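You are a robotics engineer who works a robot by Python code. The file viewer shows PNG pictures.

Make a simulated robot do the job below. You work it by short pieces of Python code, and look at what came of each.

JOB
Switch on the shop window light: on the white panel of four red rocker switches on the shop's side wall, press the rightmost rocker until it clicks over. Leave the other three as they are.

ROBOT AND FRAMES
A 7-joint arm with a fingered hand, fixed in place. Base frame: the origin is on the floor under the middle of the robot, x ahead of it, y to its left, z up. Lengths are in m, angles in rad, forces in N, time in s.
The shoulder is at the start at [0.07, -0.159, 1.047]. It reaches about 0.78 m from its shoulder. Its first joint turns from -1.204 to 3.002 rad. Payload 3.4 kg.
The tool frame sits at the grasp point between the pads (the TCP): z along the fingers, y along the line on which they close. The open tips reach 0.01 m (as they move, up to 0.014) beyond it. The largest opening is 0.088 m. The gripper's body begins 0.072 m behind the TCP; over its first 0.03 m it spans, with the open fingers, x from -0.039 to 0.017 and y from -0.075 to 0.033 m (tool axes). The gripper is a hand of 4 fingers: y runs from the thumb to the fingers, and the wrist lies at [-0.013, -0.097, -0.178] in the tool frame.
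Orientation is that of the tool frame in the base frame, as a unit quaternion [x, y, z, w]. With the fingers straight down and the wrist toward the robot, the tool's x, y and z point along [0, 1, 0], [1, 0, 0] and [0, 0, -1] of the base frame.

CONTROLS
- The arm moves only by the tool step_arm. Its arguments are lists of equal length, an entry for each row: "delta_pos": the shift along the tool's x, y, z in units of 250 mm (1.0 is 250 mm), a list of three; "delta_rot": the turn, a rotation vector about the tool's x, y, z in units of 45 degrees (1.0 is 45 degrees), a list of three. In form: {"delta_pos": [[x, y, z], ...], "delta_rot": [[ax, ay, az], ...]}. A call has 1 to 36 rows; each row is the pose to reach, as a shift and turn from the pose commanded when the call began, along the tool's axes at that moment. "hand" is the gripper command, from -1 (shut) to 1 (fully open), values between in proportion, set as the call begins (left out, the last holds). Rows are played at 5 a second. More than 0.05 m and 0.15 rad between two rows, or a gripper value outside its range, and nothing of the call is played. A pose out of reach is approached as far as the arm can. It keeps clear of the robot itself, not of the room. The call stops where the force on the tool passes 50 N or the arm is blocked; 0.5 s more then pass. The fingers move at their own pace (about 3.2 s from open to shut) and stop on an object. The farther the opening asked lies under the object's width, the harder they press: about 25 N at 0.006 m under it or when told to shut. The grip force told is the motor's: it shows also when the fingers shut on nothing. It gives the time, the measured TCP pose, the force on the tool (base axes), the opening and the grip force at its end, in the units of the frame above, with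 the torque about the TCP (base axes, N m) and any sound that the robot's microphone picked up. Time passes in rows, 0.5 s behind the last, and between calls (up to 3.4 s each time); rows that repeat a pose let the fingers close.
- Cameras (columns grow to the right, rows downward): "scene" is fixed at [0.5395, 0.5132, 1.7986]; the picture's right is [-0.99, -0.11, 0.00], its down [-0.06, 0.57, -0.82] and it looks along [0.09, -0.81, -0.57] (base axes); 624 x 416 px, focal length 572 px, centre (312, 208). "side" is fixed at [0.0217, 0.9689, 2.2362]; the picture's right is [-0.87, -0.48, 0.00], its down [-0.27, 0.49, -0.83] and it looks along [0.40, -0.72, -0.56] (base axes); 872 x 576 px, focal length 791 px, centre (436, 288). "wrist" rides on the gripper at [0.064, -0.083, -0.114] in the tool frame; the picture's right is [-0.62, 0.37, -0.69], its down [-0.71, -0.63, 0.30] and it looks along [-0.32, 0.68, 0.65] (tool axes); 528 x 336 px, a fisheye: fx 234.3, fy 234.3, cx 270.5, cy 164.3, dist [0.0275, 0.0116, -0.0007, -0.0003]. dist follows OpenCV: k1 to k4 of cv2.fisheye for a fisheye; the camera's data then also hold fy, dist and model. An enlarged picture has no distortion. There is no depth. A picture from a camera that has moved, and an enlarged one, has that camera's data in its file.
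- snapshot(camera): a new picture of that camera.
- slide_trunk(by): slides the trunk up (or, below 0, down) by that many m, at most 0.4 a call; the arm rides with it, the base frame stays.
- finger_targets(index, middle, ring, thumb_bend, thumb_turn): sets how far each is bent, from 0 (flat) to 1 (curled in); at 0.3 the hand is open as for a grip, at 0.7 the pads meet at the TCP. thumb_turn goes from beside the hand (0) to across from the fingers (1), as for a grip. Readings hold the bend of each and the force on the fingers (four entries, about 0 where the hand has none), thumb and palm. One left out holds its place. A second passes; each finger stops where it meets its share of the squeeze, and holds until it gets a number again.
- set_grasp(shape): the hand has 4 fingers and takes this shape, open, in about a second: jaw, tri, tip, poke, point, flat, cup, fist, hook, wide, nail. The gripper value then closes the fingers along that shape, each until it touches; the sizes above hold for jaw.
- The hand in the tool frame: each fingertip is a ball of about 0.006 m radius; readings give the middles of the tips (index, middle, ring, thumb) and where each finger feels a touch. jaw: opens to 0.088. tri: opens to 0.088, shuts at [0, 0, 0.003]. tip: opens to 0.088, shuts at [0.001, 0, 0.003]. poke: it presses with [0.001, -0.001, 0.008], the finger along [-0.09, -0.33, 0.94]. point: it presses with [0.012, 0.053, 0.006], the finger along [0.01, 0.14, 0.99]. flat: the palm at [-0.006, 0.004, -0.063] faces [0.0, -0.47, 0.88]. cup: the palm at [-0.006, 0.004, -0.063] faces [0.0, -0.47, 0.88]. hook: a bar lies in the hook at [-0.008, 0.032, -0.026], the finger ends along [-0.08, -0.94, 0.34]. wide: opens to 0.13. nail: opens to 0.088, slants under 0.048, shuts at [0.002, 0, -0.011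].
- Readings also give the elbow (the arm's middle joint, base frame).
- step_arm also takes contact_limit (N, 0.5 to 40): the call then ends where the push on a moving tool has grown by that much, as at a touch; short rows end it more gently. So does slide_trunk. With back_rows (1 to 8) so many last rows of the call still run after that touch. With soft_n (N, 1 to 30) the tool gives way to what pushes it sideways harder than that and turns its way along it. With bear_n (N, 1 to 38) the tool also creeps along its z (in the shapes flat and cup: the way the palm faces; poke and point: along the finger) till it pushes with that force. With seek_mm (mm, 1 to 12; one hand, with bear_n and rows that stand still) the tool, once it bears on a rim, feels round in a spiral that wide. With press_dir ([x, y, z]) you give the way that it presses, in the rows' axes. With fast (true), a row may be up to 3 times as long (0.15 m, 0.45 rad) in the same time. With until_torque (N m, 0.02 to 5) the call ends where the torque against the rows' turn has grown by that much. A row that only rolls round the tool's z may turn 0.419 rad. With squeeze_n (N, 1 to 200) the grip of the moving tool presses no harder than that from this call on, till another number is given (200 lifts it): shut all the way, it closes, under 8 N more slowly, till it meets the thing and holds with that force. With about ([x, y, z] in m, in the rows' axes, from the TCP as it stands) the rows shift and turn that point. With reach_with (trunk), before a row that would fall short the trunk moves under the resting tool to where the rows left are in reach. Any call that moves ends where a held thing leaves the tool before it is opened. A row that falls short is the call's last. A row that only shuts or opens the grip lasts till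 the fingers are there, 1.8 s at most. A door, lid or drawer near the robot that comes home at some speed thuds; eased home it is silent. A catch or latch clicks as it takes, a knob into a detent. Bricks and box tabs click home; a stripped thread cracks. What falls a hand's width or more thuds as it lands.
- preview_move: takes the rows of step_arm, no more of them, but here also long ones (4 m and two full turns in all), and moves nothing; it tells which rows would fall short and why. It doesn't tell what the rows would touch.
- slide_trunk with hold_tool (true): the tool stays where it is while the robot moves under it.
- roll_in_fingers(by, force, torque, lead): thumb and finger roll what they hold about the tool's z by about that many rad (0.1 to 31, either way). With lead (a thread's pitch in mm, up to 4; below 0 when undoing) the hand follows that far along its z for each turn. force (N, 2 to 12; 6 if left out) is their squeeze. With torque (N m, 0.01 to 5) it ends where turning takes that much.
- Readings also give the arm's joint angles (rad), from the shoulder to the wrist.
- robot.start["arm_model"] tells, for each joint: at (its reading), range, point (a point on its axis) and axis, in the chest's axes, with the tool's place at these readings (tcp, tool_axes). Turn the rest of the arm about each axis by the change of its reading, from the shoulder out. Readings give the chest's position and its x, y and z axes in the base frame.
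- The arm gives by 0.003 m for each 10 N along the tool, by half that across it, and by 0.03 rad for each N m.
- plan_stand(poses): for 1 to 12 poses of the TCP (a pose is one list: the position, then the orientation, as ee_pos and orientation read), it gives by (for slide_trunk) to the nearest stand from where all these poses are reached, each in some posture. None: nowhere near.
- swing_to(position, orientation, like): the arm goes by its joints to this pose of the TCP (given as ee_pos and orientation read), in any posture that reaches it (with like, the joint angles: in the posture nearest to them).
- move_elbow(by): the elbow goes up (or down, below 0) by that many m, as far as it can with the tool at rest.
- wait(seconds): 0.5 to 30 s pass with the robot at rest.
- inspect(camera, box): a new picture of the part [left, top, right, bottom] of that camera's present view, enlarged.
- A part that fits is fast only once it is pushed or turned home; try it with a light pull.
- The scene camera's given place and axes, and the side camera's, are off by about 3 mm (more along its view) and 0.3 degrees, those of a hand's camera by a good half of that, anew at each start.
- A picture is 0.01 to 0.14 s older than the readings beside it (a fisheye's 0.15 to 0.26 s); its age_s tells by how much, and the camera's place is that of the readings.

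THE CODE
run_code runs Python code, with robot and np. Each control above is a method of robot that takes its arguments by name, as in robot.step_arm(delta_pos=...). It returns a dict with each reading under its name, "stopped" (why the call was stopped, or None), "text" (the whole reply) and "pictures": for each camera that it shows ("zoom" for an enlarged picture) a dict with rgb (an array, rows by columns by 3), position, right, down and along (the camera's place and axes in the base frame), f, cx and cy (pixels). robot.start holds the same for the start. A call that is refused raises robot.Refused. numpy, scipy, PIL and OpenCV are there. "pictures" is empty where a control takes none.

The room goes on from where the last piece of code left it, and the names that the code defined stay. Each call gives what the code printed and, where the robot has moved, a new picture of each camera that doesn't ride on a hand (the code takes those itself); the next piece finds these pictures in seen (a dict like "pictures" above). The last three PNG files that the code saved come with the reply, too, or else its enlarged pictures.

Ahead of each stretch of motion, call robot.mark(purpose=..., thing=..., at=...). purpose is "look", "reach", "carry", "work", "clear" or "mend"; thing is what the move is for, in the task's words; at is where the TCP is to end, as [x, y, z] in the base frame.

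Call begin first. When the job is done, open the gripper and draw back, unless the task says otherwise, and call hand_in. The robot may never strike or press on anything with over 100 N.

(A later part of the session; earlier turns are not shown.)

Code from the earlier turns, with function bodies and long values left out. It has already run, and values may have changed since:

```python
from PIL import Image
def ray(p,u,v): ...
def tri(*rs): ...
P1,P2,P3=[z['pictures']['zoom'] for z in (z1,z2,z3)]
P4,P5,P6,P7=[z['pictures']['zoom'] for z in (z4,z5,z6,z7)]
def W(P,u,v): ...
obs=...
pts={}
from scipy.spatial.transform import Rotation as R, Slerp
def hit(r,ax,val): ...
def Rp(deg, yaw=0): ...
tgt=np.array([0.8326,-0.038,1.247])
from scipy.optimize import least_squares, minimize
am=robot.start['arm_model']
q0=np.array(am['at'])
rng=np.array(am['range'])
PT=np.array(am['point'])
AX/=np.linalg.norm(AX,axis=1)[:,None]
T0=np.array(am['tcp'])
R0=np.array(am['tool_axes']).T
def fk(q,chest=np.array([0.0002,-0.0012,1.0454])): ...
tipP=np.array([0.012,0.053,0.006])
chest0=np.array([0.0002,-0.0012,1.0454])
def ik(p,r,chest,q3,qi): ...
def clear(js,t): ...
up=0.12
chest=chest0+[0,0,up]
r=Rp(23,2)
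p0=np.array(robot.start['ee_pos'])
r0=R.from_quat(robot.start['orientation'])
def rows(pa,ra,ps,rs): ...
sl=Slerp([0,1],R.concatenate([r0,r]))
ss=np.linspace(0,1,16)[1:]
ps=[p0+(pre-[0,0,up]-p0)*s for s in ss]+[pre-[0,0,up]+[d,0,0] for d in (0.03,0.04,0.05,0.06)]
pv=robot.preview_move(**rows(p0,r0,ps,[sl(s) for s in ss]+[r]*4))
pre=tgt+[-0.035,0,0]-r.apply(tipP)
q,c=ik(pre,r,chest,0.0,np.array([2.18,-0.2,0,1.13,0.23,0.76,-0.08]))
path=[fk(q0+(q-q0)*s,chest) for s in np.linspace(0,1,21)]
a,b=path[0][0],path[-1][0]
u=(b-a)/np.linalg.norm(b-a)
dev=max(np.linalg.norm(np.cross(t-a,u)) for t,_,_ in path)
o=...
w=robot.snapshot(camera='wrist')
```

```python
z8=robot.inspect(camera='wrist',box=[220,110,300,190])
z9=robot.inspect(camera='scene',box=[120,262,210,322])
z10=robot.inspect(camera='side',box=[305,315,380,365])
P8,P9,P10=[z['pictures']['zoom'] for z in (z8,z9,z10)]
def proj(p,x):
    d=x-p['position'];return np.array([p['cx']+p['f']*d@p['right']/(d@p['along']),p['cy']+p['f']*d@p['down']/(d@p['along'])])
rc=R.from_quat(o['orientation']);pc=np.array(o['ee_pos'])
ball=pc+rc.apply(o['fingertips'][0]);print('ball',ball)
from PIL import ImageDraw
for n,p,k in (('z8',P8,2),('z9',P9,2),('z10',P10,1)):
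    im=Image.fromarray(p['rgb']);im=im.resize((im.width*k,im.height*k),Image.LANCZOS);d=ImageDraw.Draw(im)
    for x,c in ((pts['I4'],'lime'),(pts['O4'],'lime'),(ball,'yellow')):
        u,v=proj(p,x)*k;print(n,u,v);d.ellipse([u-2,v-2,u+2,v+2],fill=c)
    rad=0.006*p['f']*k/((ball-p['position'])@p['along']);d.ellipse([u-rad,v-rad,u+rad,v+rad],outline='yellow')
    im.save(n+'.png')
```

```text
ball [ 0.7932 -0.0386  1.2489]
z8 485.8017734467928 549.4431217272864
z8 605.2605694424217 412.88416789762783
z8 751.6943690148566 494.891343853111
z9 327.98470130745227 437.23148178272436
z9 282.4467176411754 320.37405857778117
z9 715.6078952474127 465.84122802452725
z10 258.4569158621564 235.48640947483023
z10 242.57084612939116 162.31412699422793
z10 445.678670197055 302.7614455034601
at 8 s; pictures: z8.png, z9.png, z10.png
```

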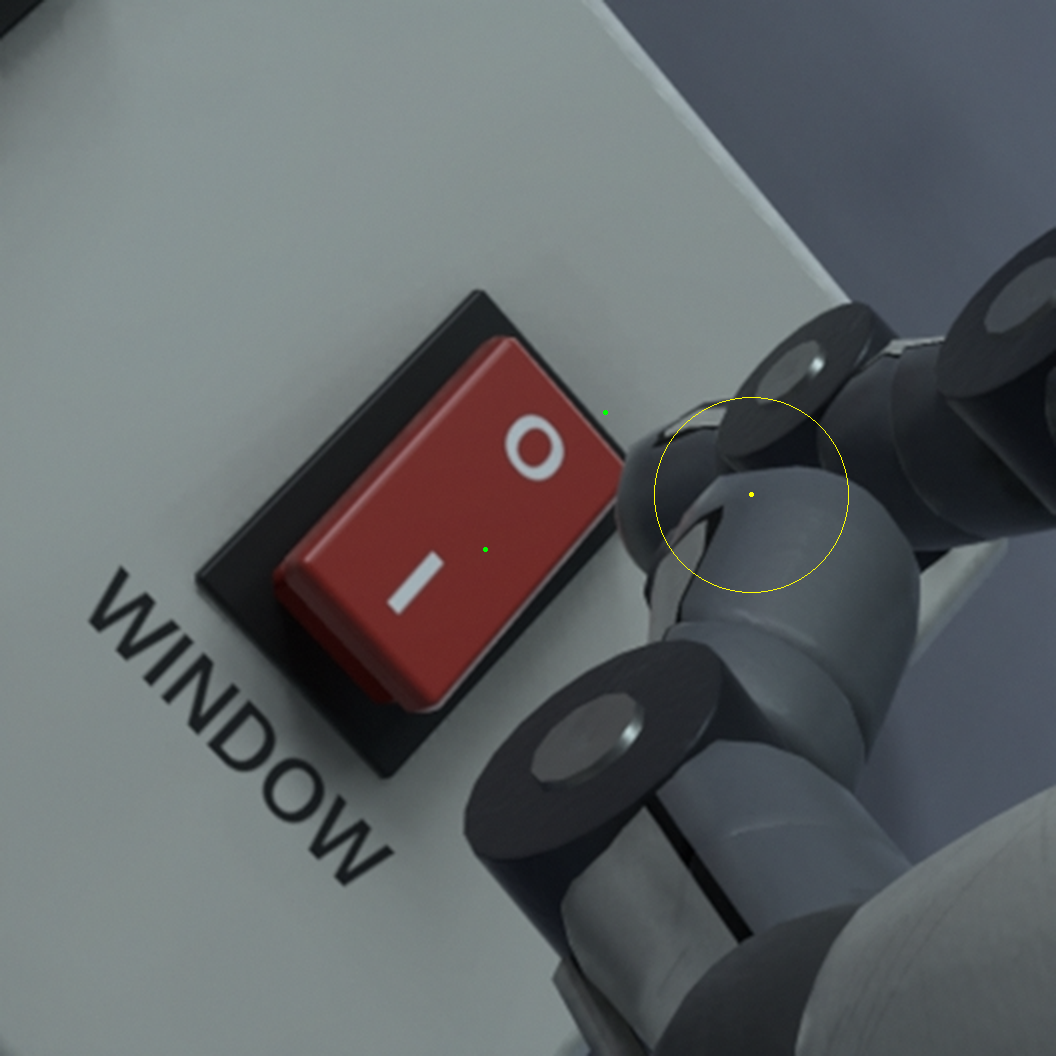

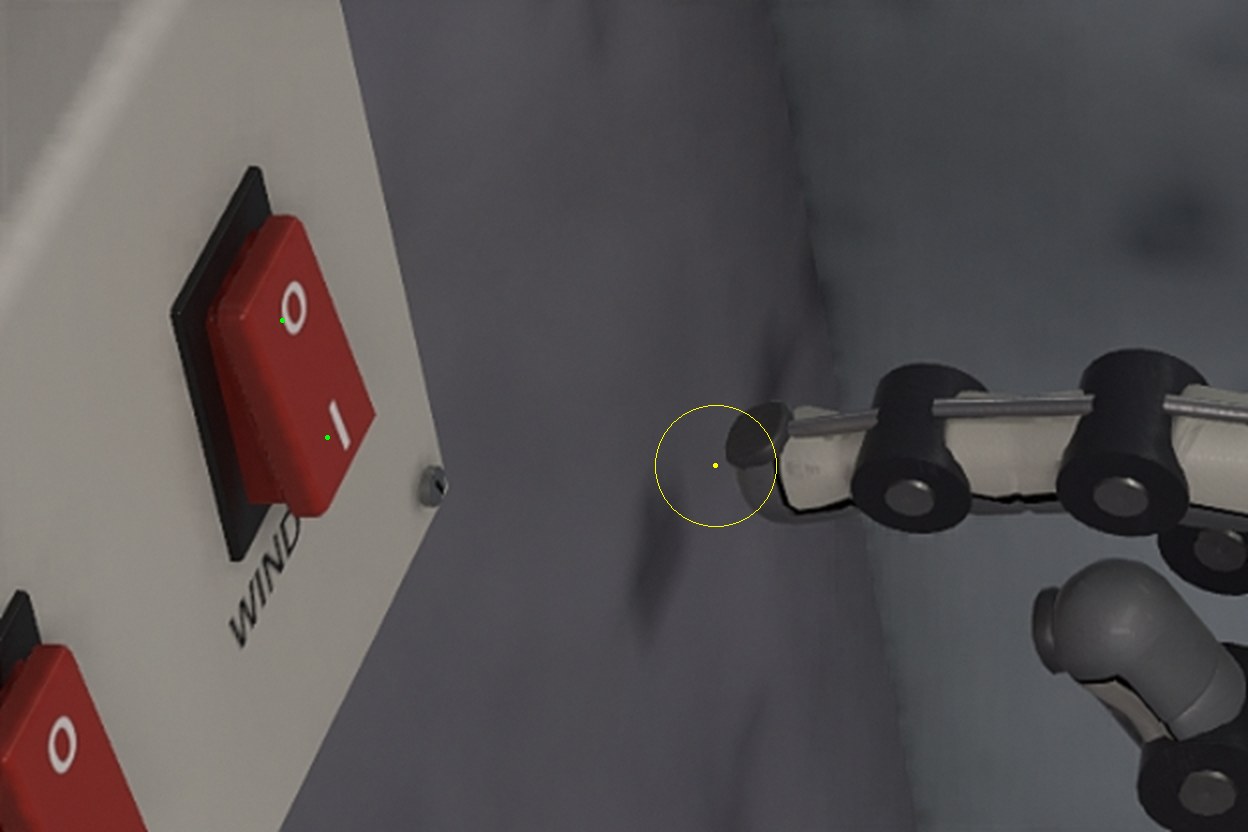

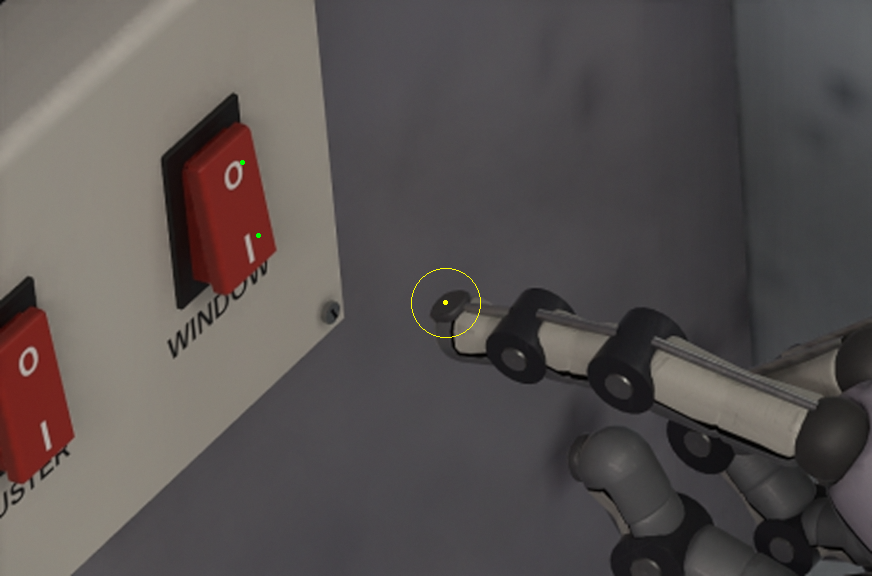

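```python
cam={id(P1):0,id(P3):0,id(P5):0,id(P9):0,id(P2):1,id(P4):1,id(P10):1,id(P6):2,id(P7):2,id(P8):2}
ob={k:list(v) for k,v in obs.items()}
ob['I4'].append((P8,416/2,583/2));ob['O4'].append((P8,535/2,448/2))
ob['ball']=[(P8,712/2,510/2),(P9,795/2,466/2),(P10,468,327)]
names=list(ob)
def pr(p,x,e):
    M=np.array([p['right'],p['down'],p['along']]);d=R.from_rotvec(e[3:]).apply(M@(x-p['position'])-e[:3])
    return np.array([p['cx']+p['f']*d[0]/d[2],p['cy']+p['f']*d[1]/d[2]]),d[2]
def f(v):
    E=v[:18].reshape(3,6);X=dict(zip(names,v[18:].reshape(-1,3)));res=[]
    for n in names:
        for p,u,w_ in ob[n]:
            uv,z=pr(p,X[n],E[cam[id(p)]]);res+=list((uv-[u,w_])*z/p['f']/(0.0008 if n=='ball' else 0.0005))
    res+=list((X['ball']-ball)/0.0007)
    for i,k in enumerate((1,1,0.6)): res+=list(E[i]/(k*np.array([.003,.003,.005,.005,.005,.005])))
    return np.array(res)
s=least_squares(f,np.r_[np.zeros(18),np.concatenate([pts.get(n,ball) for n in names])],x_scale=0.001)
X=dict(zip(names,s.x[18:].reshape(-1,3)));print(s.cost,s.x[:18].reshape(3,6))
for n in names: print(n,X[n])
print('I4-ball',X['I4']-X['ball'])
```

```text
4.311905486487626 [[-0.0021  0.0006 -0.0006 -0.0011  0.0074  0.0026]
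 [-0.0006 -0.0004 -0.0023 -0.0025  0.002  -0.0012]
 [ 0.0023 -0.0004  0.0005 -0.0016  0.0016  0.0008]]
screwTR [ 0.8484 -0.0697  1.2911]
screwBR [ 0.8485 -0.0698  1.21  ]
screwBL [0.8486 0.172  1.2092]
O4 [ 0.8424 -0.0387  1.2643]
I4 [ 0.8404 -0.0387  1.2487]
O3 [0.8424 0.0211 1.2642]
I3 [0.8406 0.021  1.2485]
O2 [0.8405 0.0811 1.2629]
I2 [0.8423 0.081  1.2475]
O1 [0.8405 0.1411 1.2629]
I1 [0.8419 0.1409 1.2474]
ball [ 0.7934 -0.0385  1.2487]
I4-ball [ 0.0471 -0.0002 -0.    ]
at 8 s; pictures: none, as the robot has not moved
```

```python
dz=-0.002
near=pre+[0.035,-0.0002,dz]
ps=[pre+(near-pre)*s for s in (0.2,0.5,0.8,1.0)]
press=[near+[d,0,0] for d in (0.002,0.004,0.005,0.006,0.007,0.008,0.009,0.010,0.011,0.012)]
pv=robot.preview_move(**rows(pre,r,ps+press,[r]*14));print(pv['text'])
assert 'row' not in str(pv.get('would fall short','')) or 'no row' in str(pv.get('would fall short',''))
robot.mark(purpose='reach',thing='rightmost red rocker switch (shop window light)',at=[float(x) for x in near])
o=robot.step_arm(**rows(pre,r,ps,[r]*4),contact_limit=4);print(o['text'])
assert o['stopped'] is None and o['elbow'][1]>-0.16
robot.mark(purpose='work',thing='rightmost red rocker switch (shop window light)',at=[float(x) for x in press[-1]])
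o=robot.step_arm(**rows(near,r,press,[r]*len(press)),contact_limit=8);print(o['text'])
z8=robot.inspect(camera='wrist',box=[220,100,310,190])
z9=robot.inspect(camera='scene',box=[110,262,200,322])
z10=robot.inspect(camera='side',box=[295,315,370,365])
```

```text
every row is in reach
fingertips at the last pose, as now bent (base frame): [[0.839, -0.039, 1.247], [0.773, -0.061, 1.212], [0.768, -0.074, 1.212], [0.807, -0.036, 1.231]]
time: 9.9
ee_pos: [0.8064, -0.0517, 1.1988]
orientation: [0.58, 0.601, 0.395, 0.382]
wrist_force: [-0.4, 0.5, -0.3]
wrist_torque: [0.05, 0.02, 0.03]
finger_gap: 0.0
grasp_force: 0.0
shape: point
bend: [0.29, 1.0, 1.0, 0.99, 0.87]
finger forces: [0.1, 0.0, 0.1, 0.0, 0.1, 0.0]
fingertips: [[0.0113, 0.0529, 0.0005], [-0.009, -0.0058, -0.0482], [-0.0211, -0.0083, -0.0533], [0.0152, 0.0262, -0.0221]]
joint angles: [2.058, -0.185, -0.003, 0.887, 0.237, 0.651, -0.134]
elbow: [0.3265, -0.1076, 1.2697]
joints allow a turn about the tool's z of: [0.873, -1.222]
trunk travel left (down, up): [-0.789, 0.051]
chest position: [0.0022, -0.0009, 1.1671]
chest axes: [[1.0, 0.0, -0.0013], [0.0, 1.0, 0.0006], [0.0013, -0.0006, 1.0]]
time: 12.8
ee_pos: [0.8168, -0.0506, 1.1998]
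orientation: [0.577, 0.598, 0.401, 0.385]
wrist_force: [-1.9, -0.9, -1.3]
wrist_torque: [-0.01, -0.1, -0.02]
finger_gap: 0.0807
grasp_force: 0.1
shape: point
bend: [0.3, 1.0, 1.0, 0.99, 0.87]
finger forces: [2.7, 0.0, 0.0, 0.0, 0.0, 0.0]
fingertips: [[0.0121, 0.0522, -0.0009], [-0.009, -0.0058, -0.0482], [-0.0211, -0.0083, -0.0533], [0.0152, 0.0262, -0.0221]]
touch: [[0.0084, 0.056, 0.0038], -, -, -]
joint angles: [1.986, -0.18, -0.01, 0.761, 0.246, 0.611, -0.152]
elbow: [0.3317, -0.1114, 1.2526]
joints allow a turn about the tool's z of: [0.698, -1.047]
trunk travel left (down, up): [-0.789, 0.051]
chest position: [0.0016, -0.0011, 1.1671]
chest axes: [[1.0, 0.0, -0.0007], [0.0, 1.0, 0.0008], [0.0007, -0.0008, 1.0]]
heard: click
stopped in row 10: the force on the tool changed by as much as was asked; the commanded pose now lies on the row's line, as far along as the tool got
at 13 s; pictures: scene, side, 065_zoom.png, 066_zoom.png, 067_zoom.png
```

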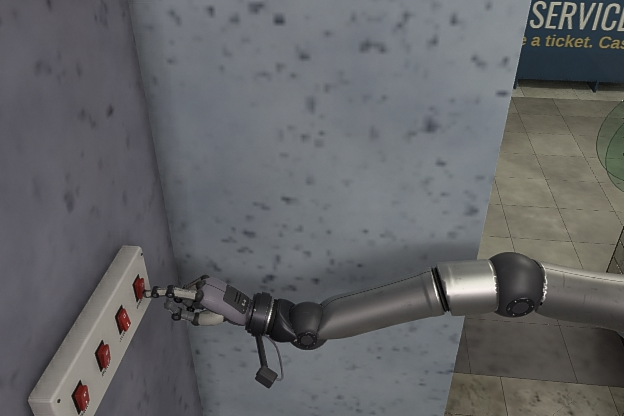

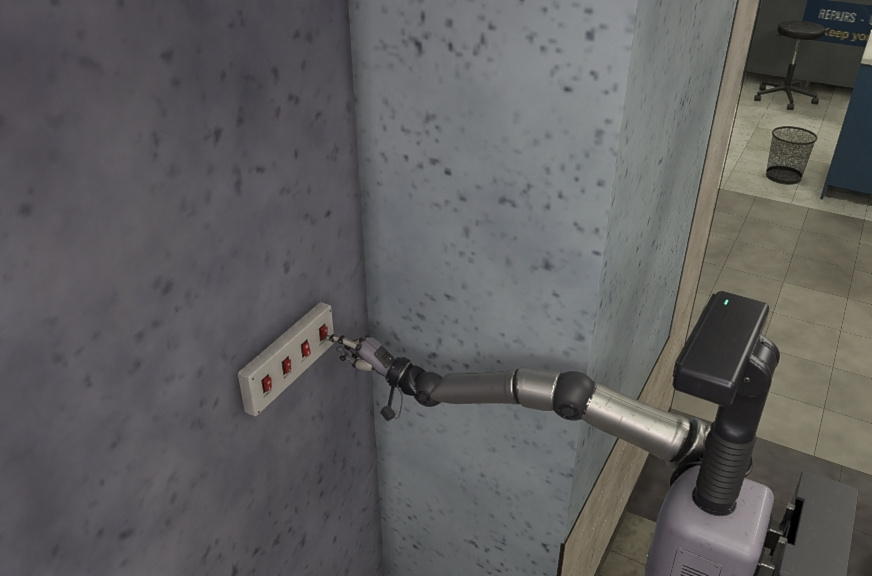

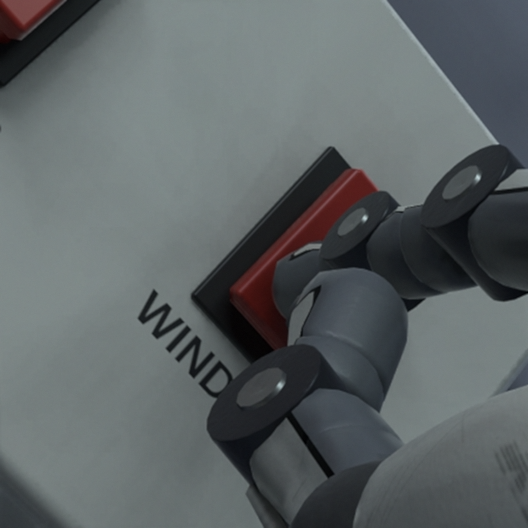

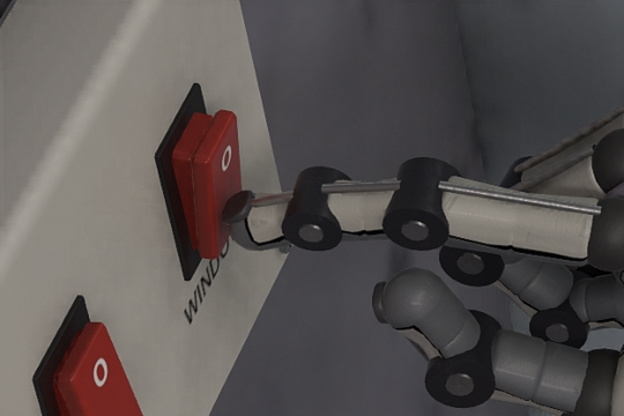

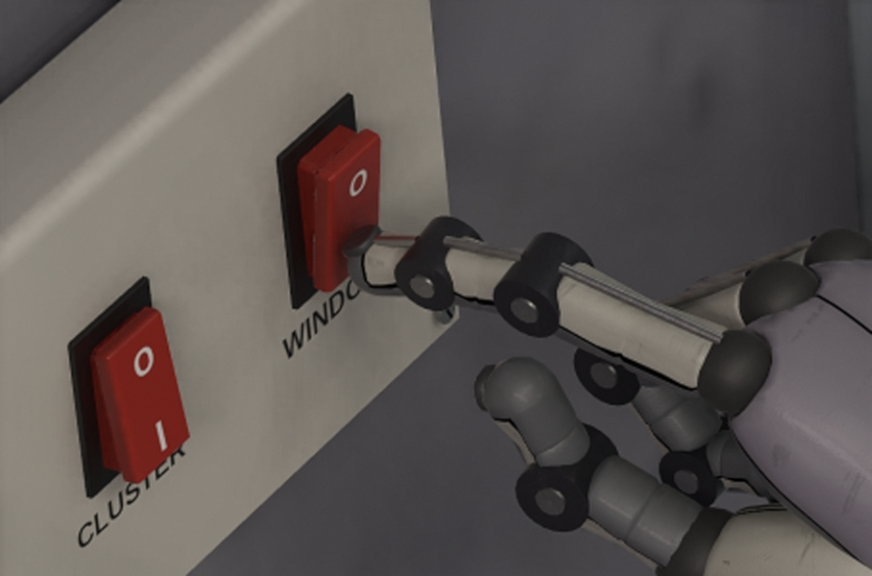

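```python
pc=np.array(o['ee_pos'])
ps=[pc+[-d,0,0] for d in (0.008,0.025,0.05,0.08,0.105,0.12)]
pv=robot.preview_move(**rows(pc,r,ps,[r]*len(ps)));print(pv['text'])
assert 'every row' in pv['text']
robot.mark(purpose='clear',thing='rightmost red rocker switch (shop window light)',at=[float(x) for x in ps[-1]])
o=robot.step_arm(**rows(pc,r,ps,[r]*len(ps)));print(o['text'])
assert o['stopped'] is None
o=robot.set_grasp(shape='jaw');print(o['text'])
za=robot.inspect(camera='scene',box=[10,230,190,416])
zb=robot.inspect(camera='side',box=[220,290,360,430])
```

```text
every row is in reach
fingertips at the last pose, as now bent (base frame): [[0.716, -0.038, 1.247], [0.651, -0.061, 1.212], [0.646, -0.074, 1.212], [0.685, -0.037, 1.231]]
time: 14.6
ee_pos: [0.6967, -0.0505, 1.1989]
orientation: [0.579, 0.599, 0.399, 0.383]
wrist_force: [-0.3, -0.1, 0.1]
wrist_torque: [0.02, -0.02, -0.01]
finger_gap: 0.0001
grasp_force: 0.0
shape: point
bend: [0.29, 1.0, 1.0, 0.99, 0.87]
finger forces: [0.0, 0.0, 0.0, 0.0, 0.0, 0.0]
fingertips: [[0.0124, 0.0532, -0.0001], [-0.009, -0.0058, -0.0482], [-0.0211, -0.0083, -0.0533], [0.0152, 0.0262, -0.0221]]
joint angles: [2.454, -0.169, 0.124, 1.63, 0.204, 1.014, -0.098]
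elbow: [0.2661, -0.1081, 1.3606]
joints allow a turn about the tool's z of: [5.934, -1.745]
trunk travel left (down, up): [-0.789, 0.051]
chest position: [0.0018, -0.0009, 1.1669]
chest axes: [[1.0, 0.0, -0.0009], [0.0, 1.0, 0.0006], [0.0009, -0.0006, 1.0]]
time: 15.5
ee_pos: [0.6968, -0.0506, 1.1987]
orientation: [0.579, 0.6, 0.399, 0.383]
wrist_force: [0.0, -0.2, -0.5]
wrist_torque: [-0.02, 0.01, 0.0]
finger_gap: 0.0785
grasp_force: 0.0
shape: jaw
bend: [0.3, 0.37, 0.37, 0.33, 0.96]
finger forces: [0.0, 0.0, 0.1, 0.1, 0.1, 0.1]
fingertips: [[0.0049, 0.0497, 0.0021], [-0.0088, 0.0421, 0.0036], [-0.0234, 0.0426, 0.0025], [0.0013, -0.0473, 0.0015]]
joint angles: [2.452, -0.169, 0.124, 1.63, 0.204, 1.012, -0.098]
elbow: [0.2661, -0.1081, 1.3606]
trunk travel left (down, up): [-0.789, 0.051]
chest position: [0.0016, -0.0009, 1.1669]
chest axes: [[1.0, 0.0, -0.0008], [0.0, 1.0, 0.0006], [0.0008, -0.0006, 1.0]]
at 16 s; pictures: scene, side, 072_zoom.png, 073_zoom.png
```

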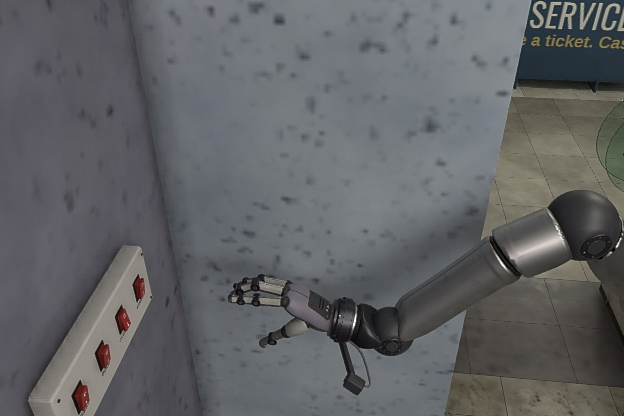

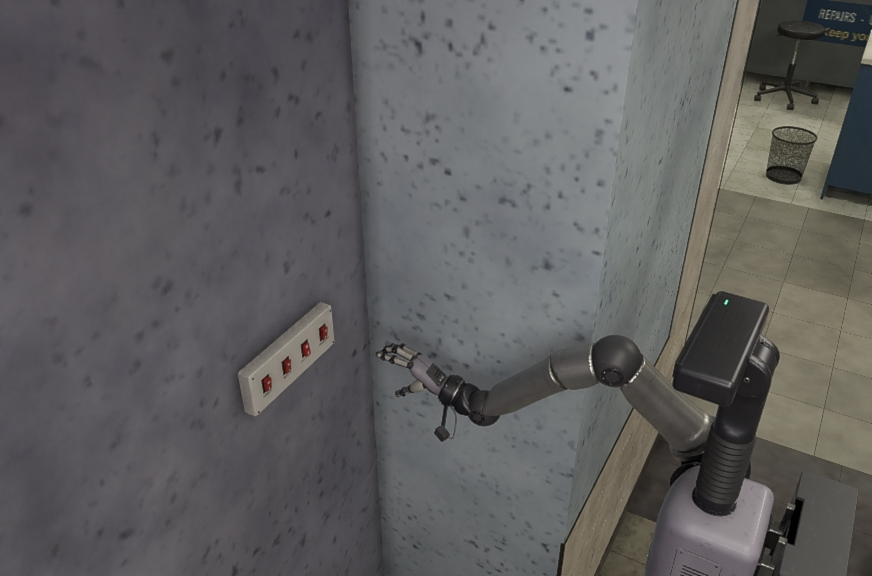

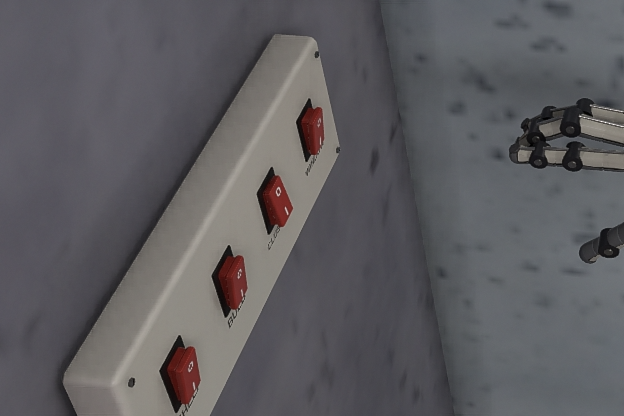

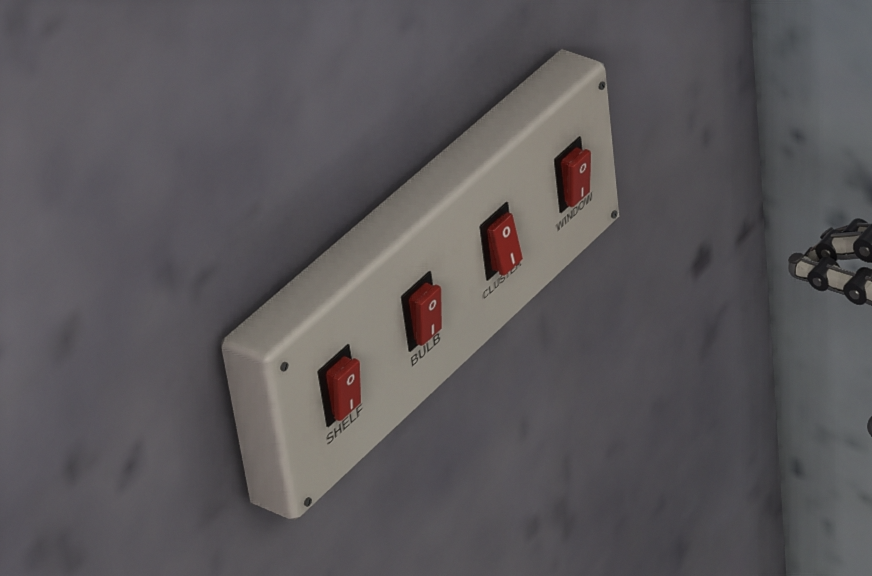

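Request:
hand_in()

```text
Handed in.
```

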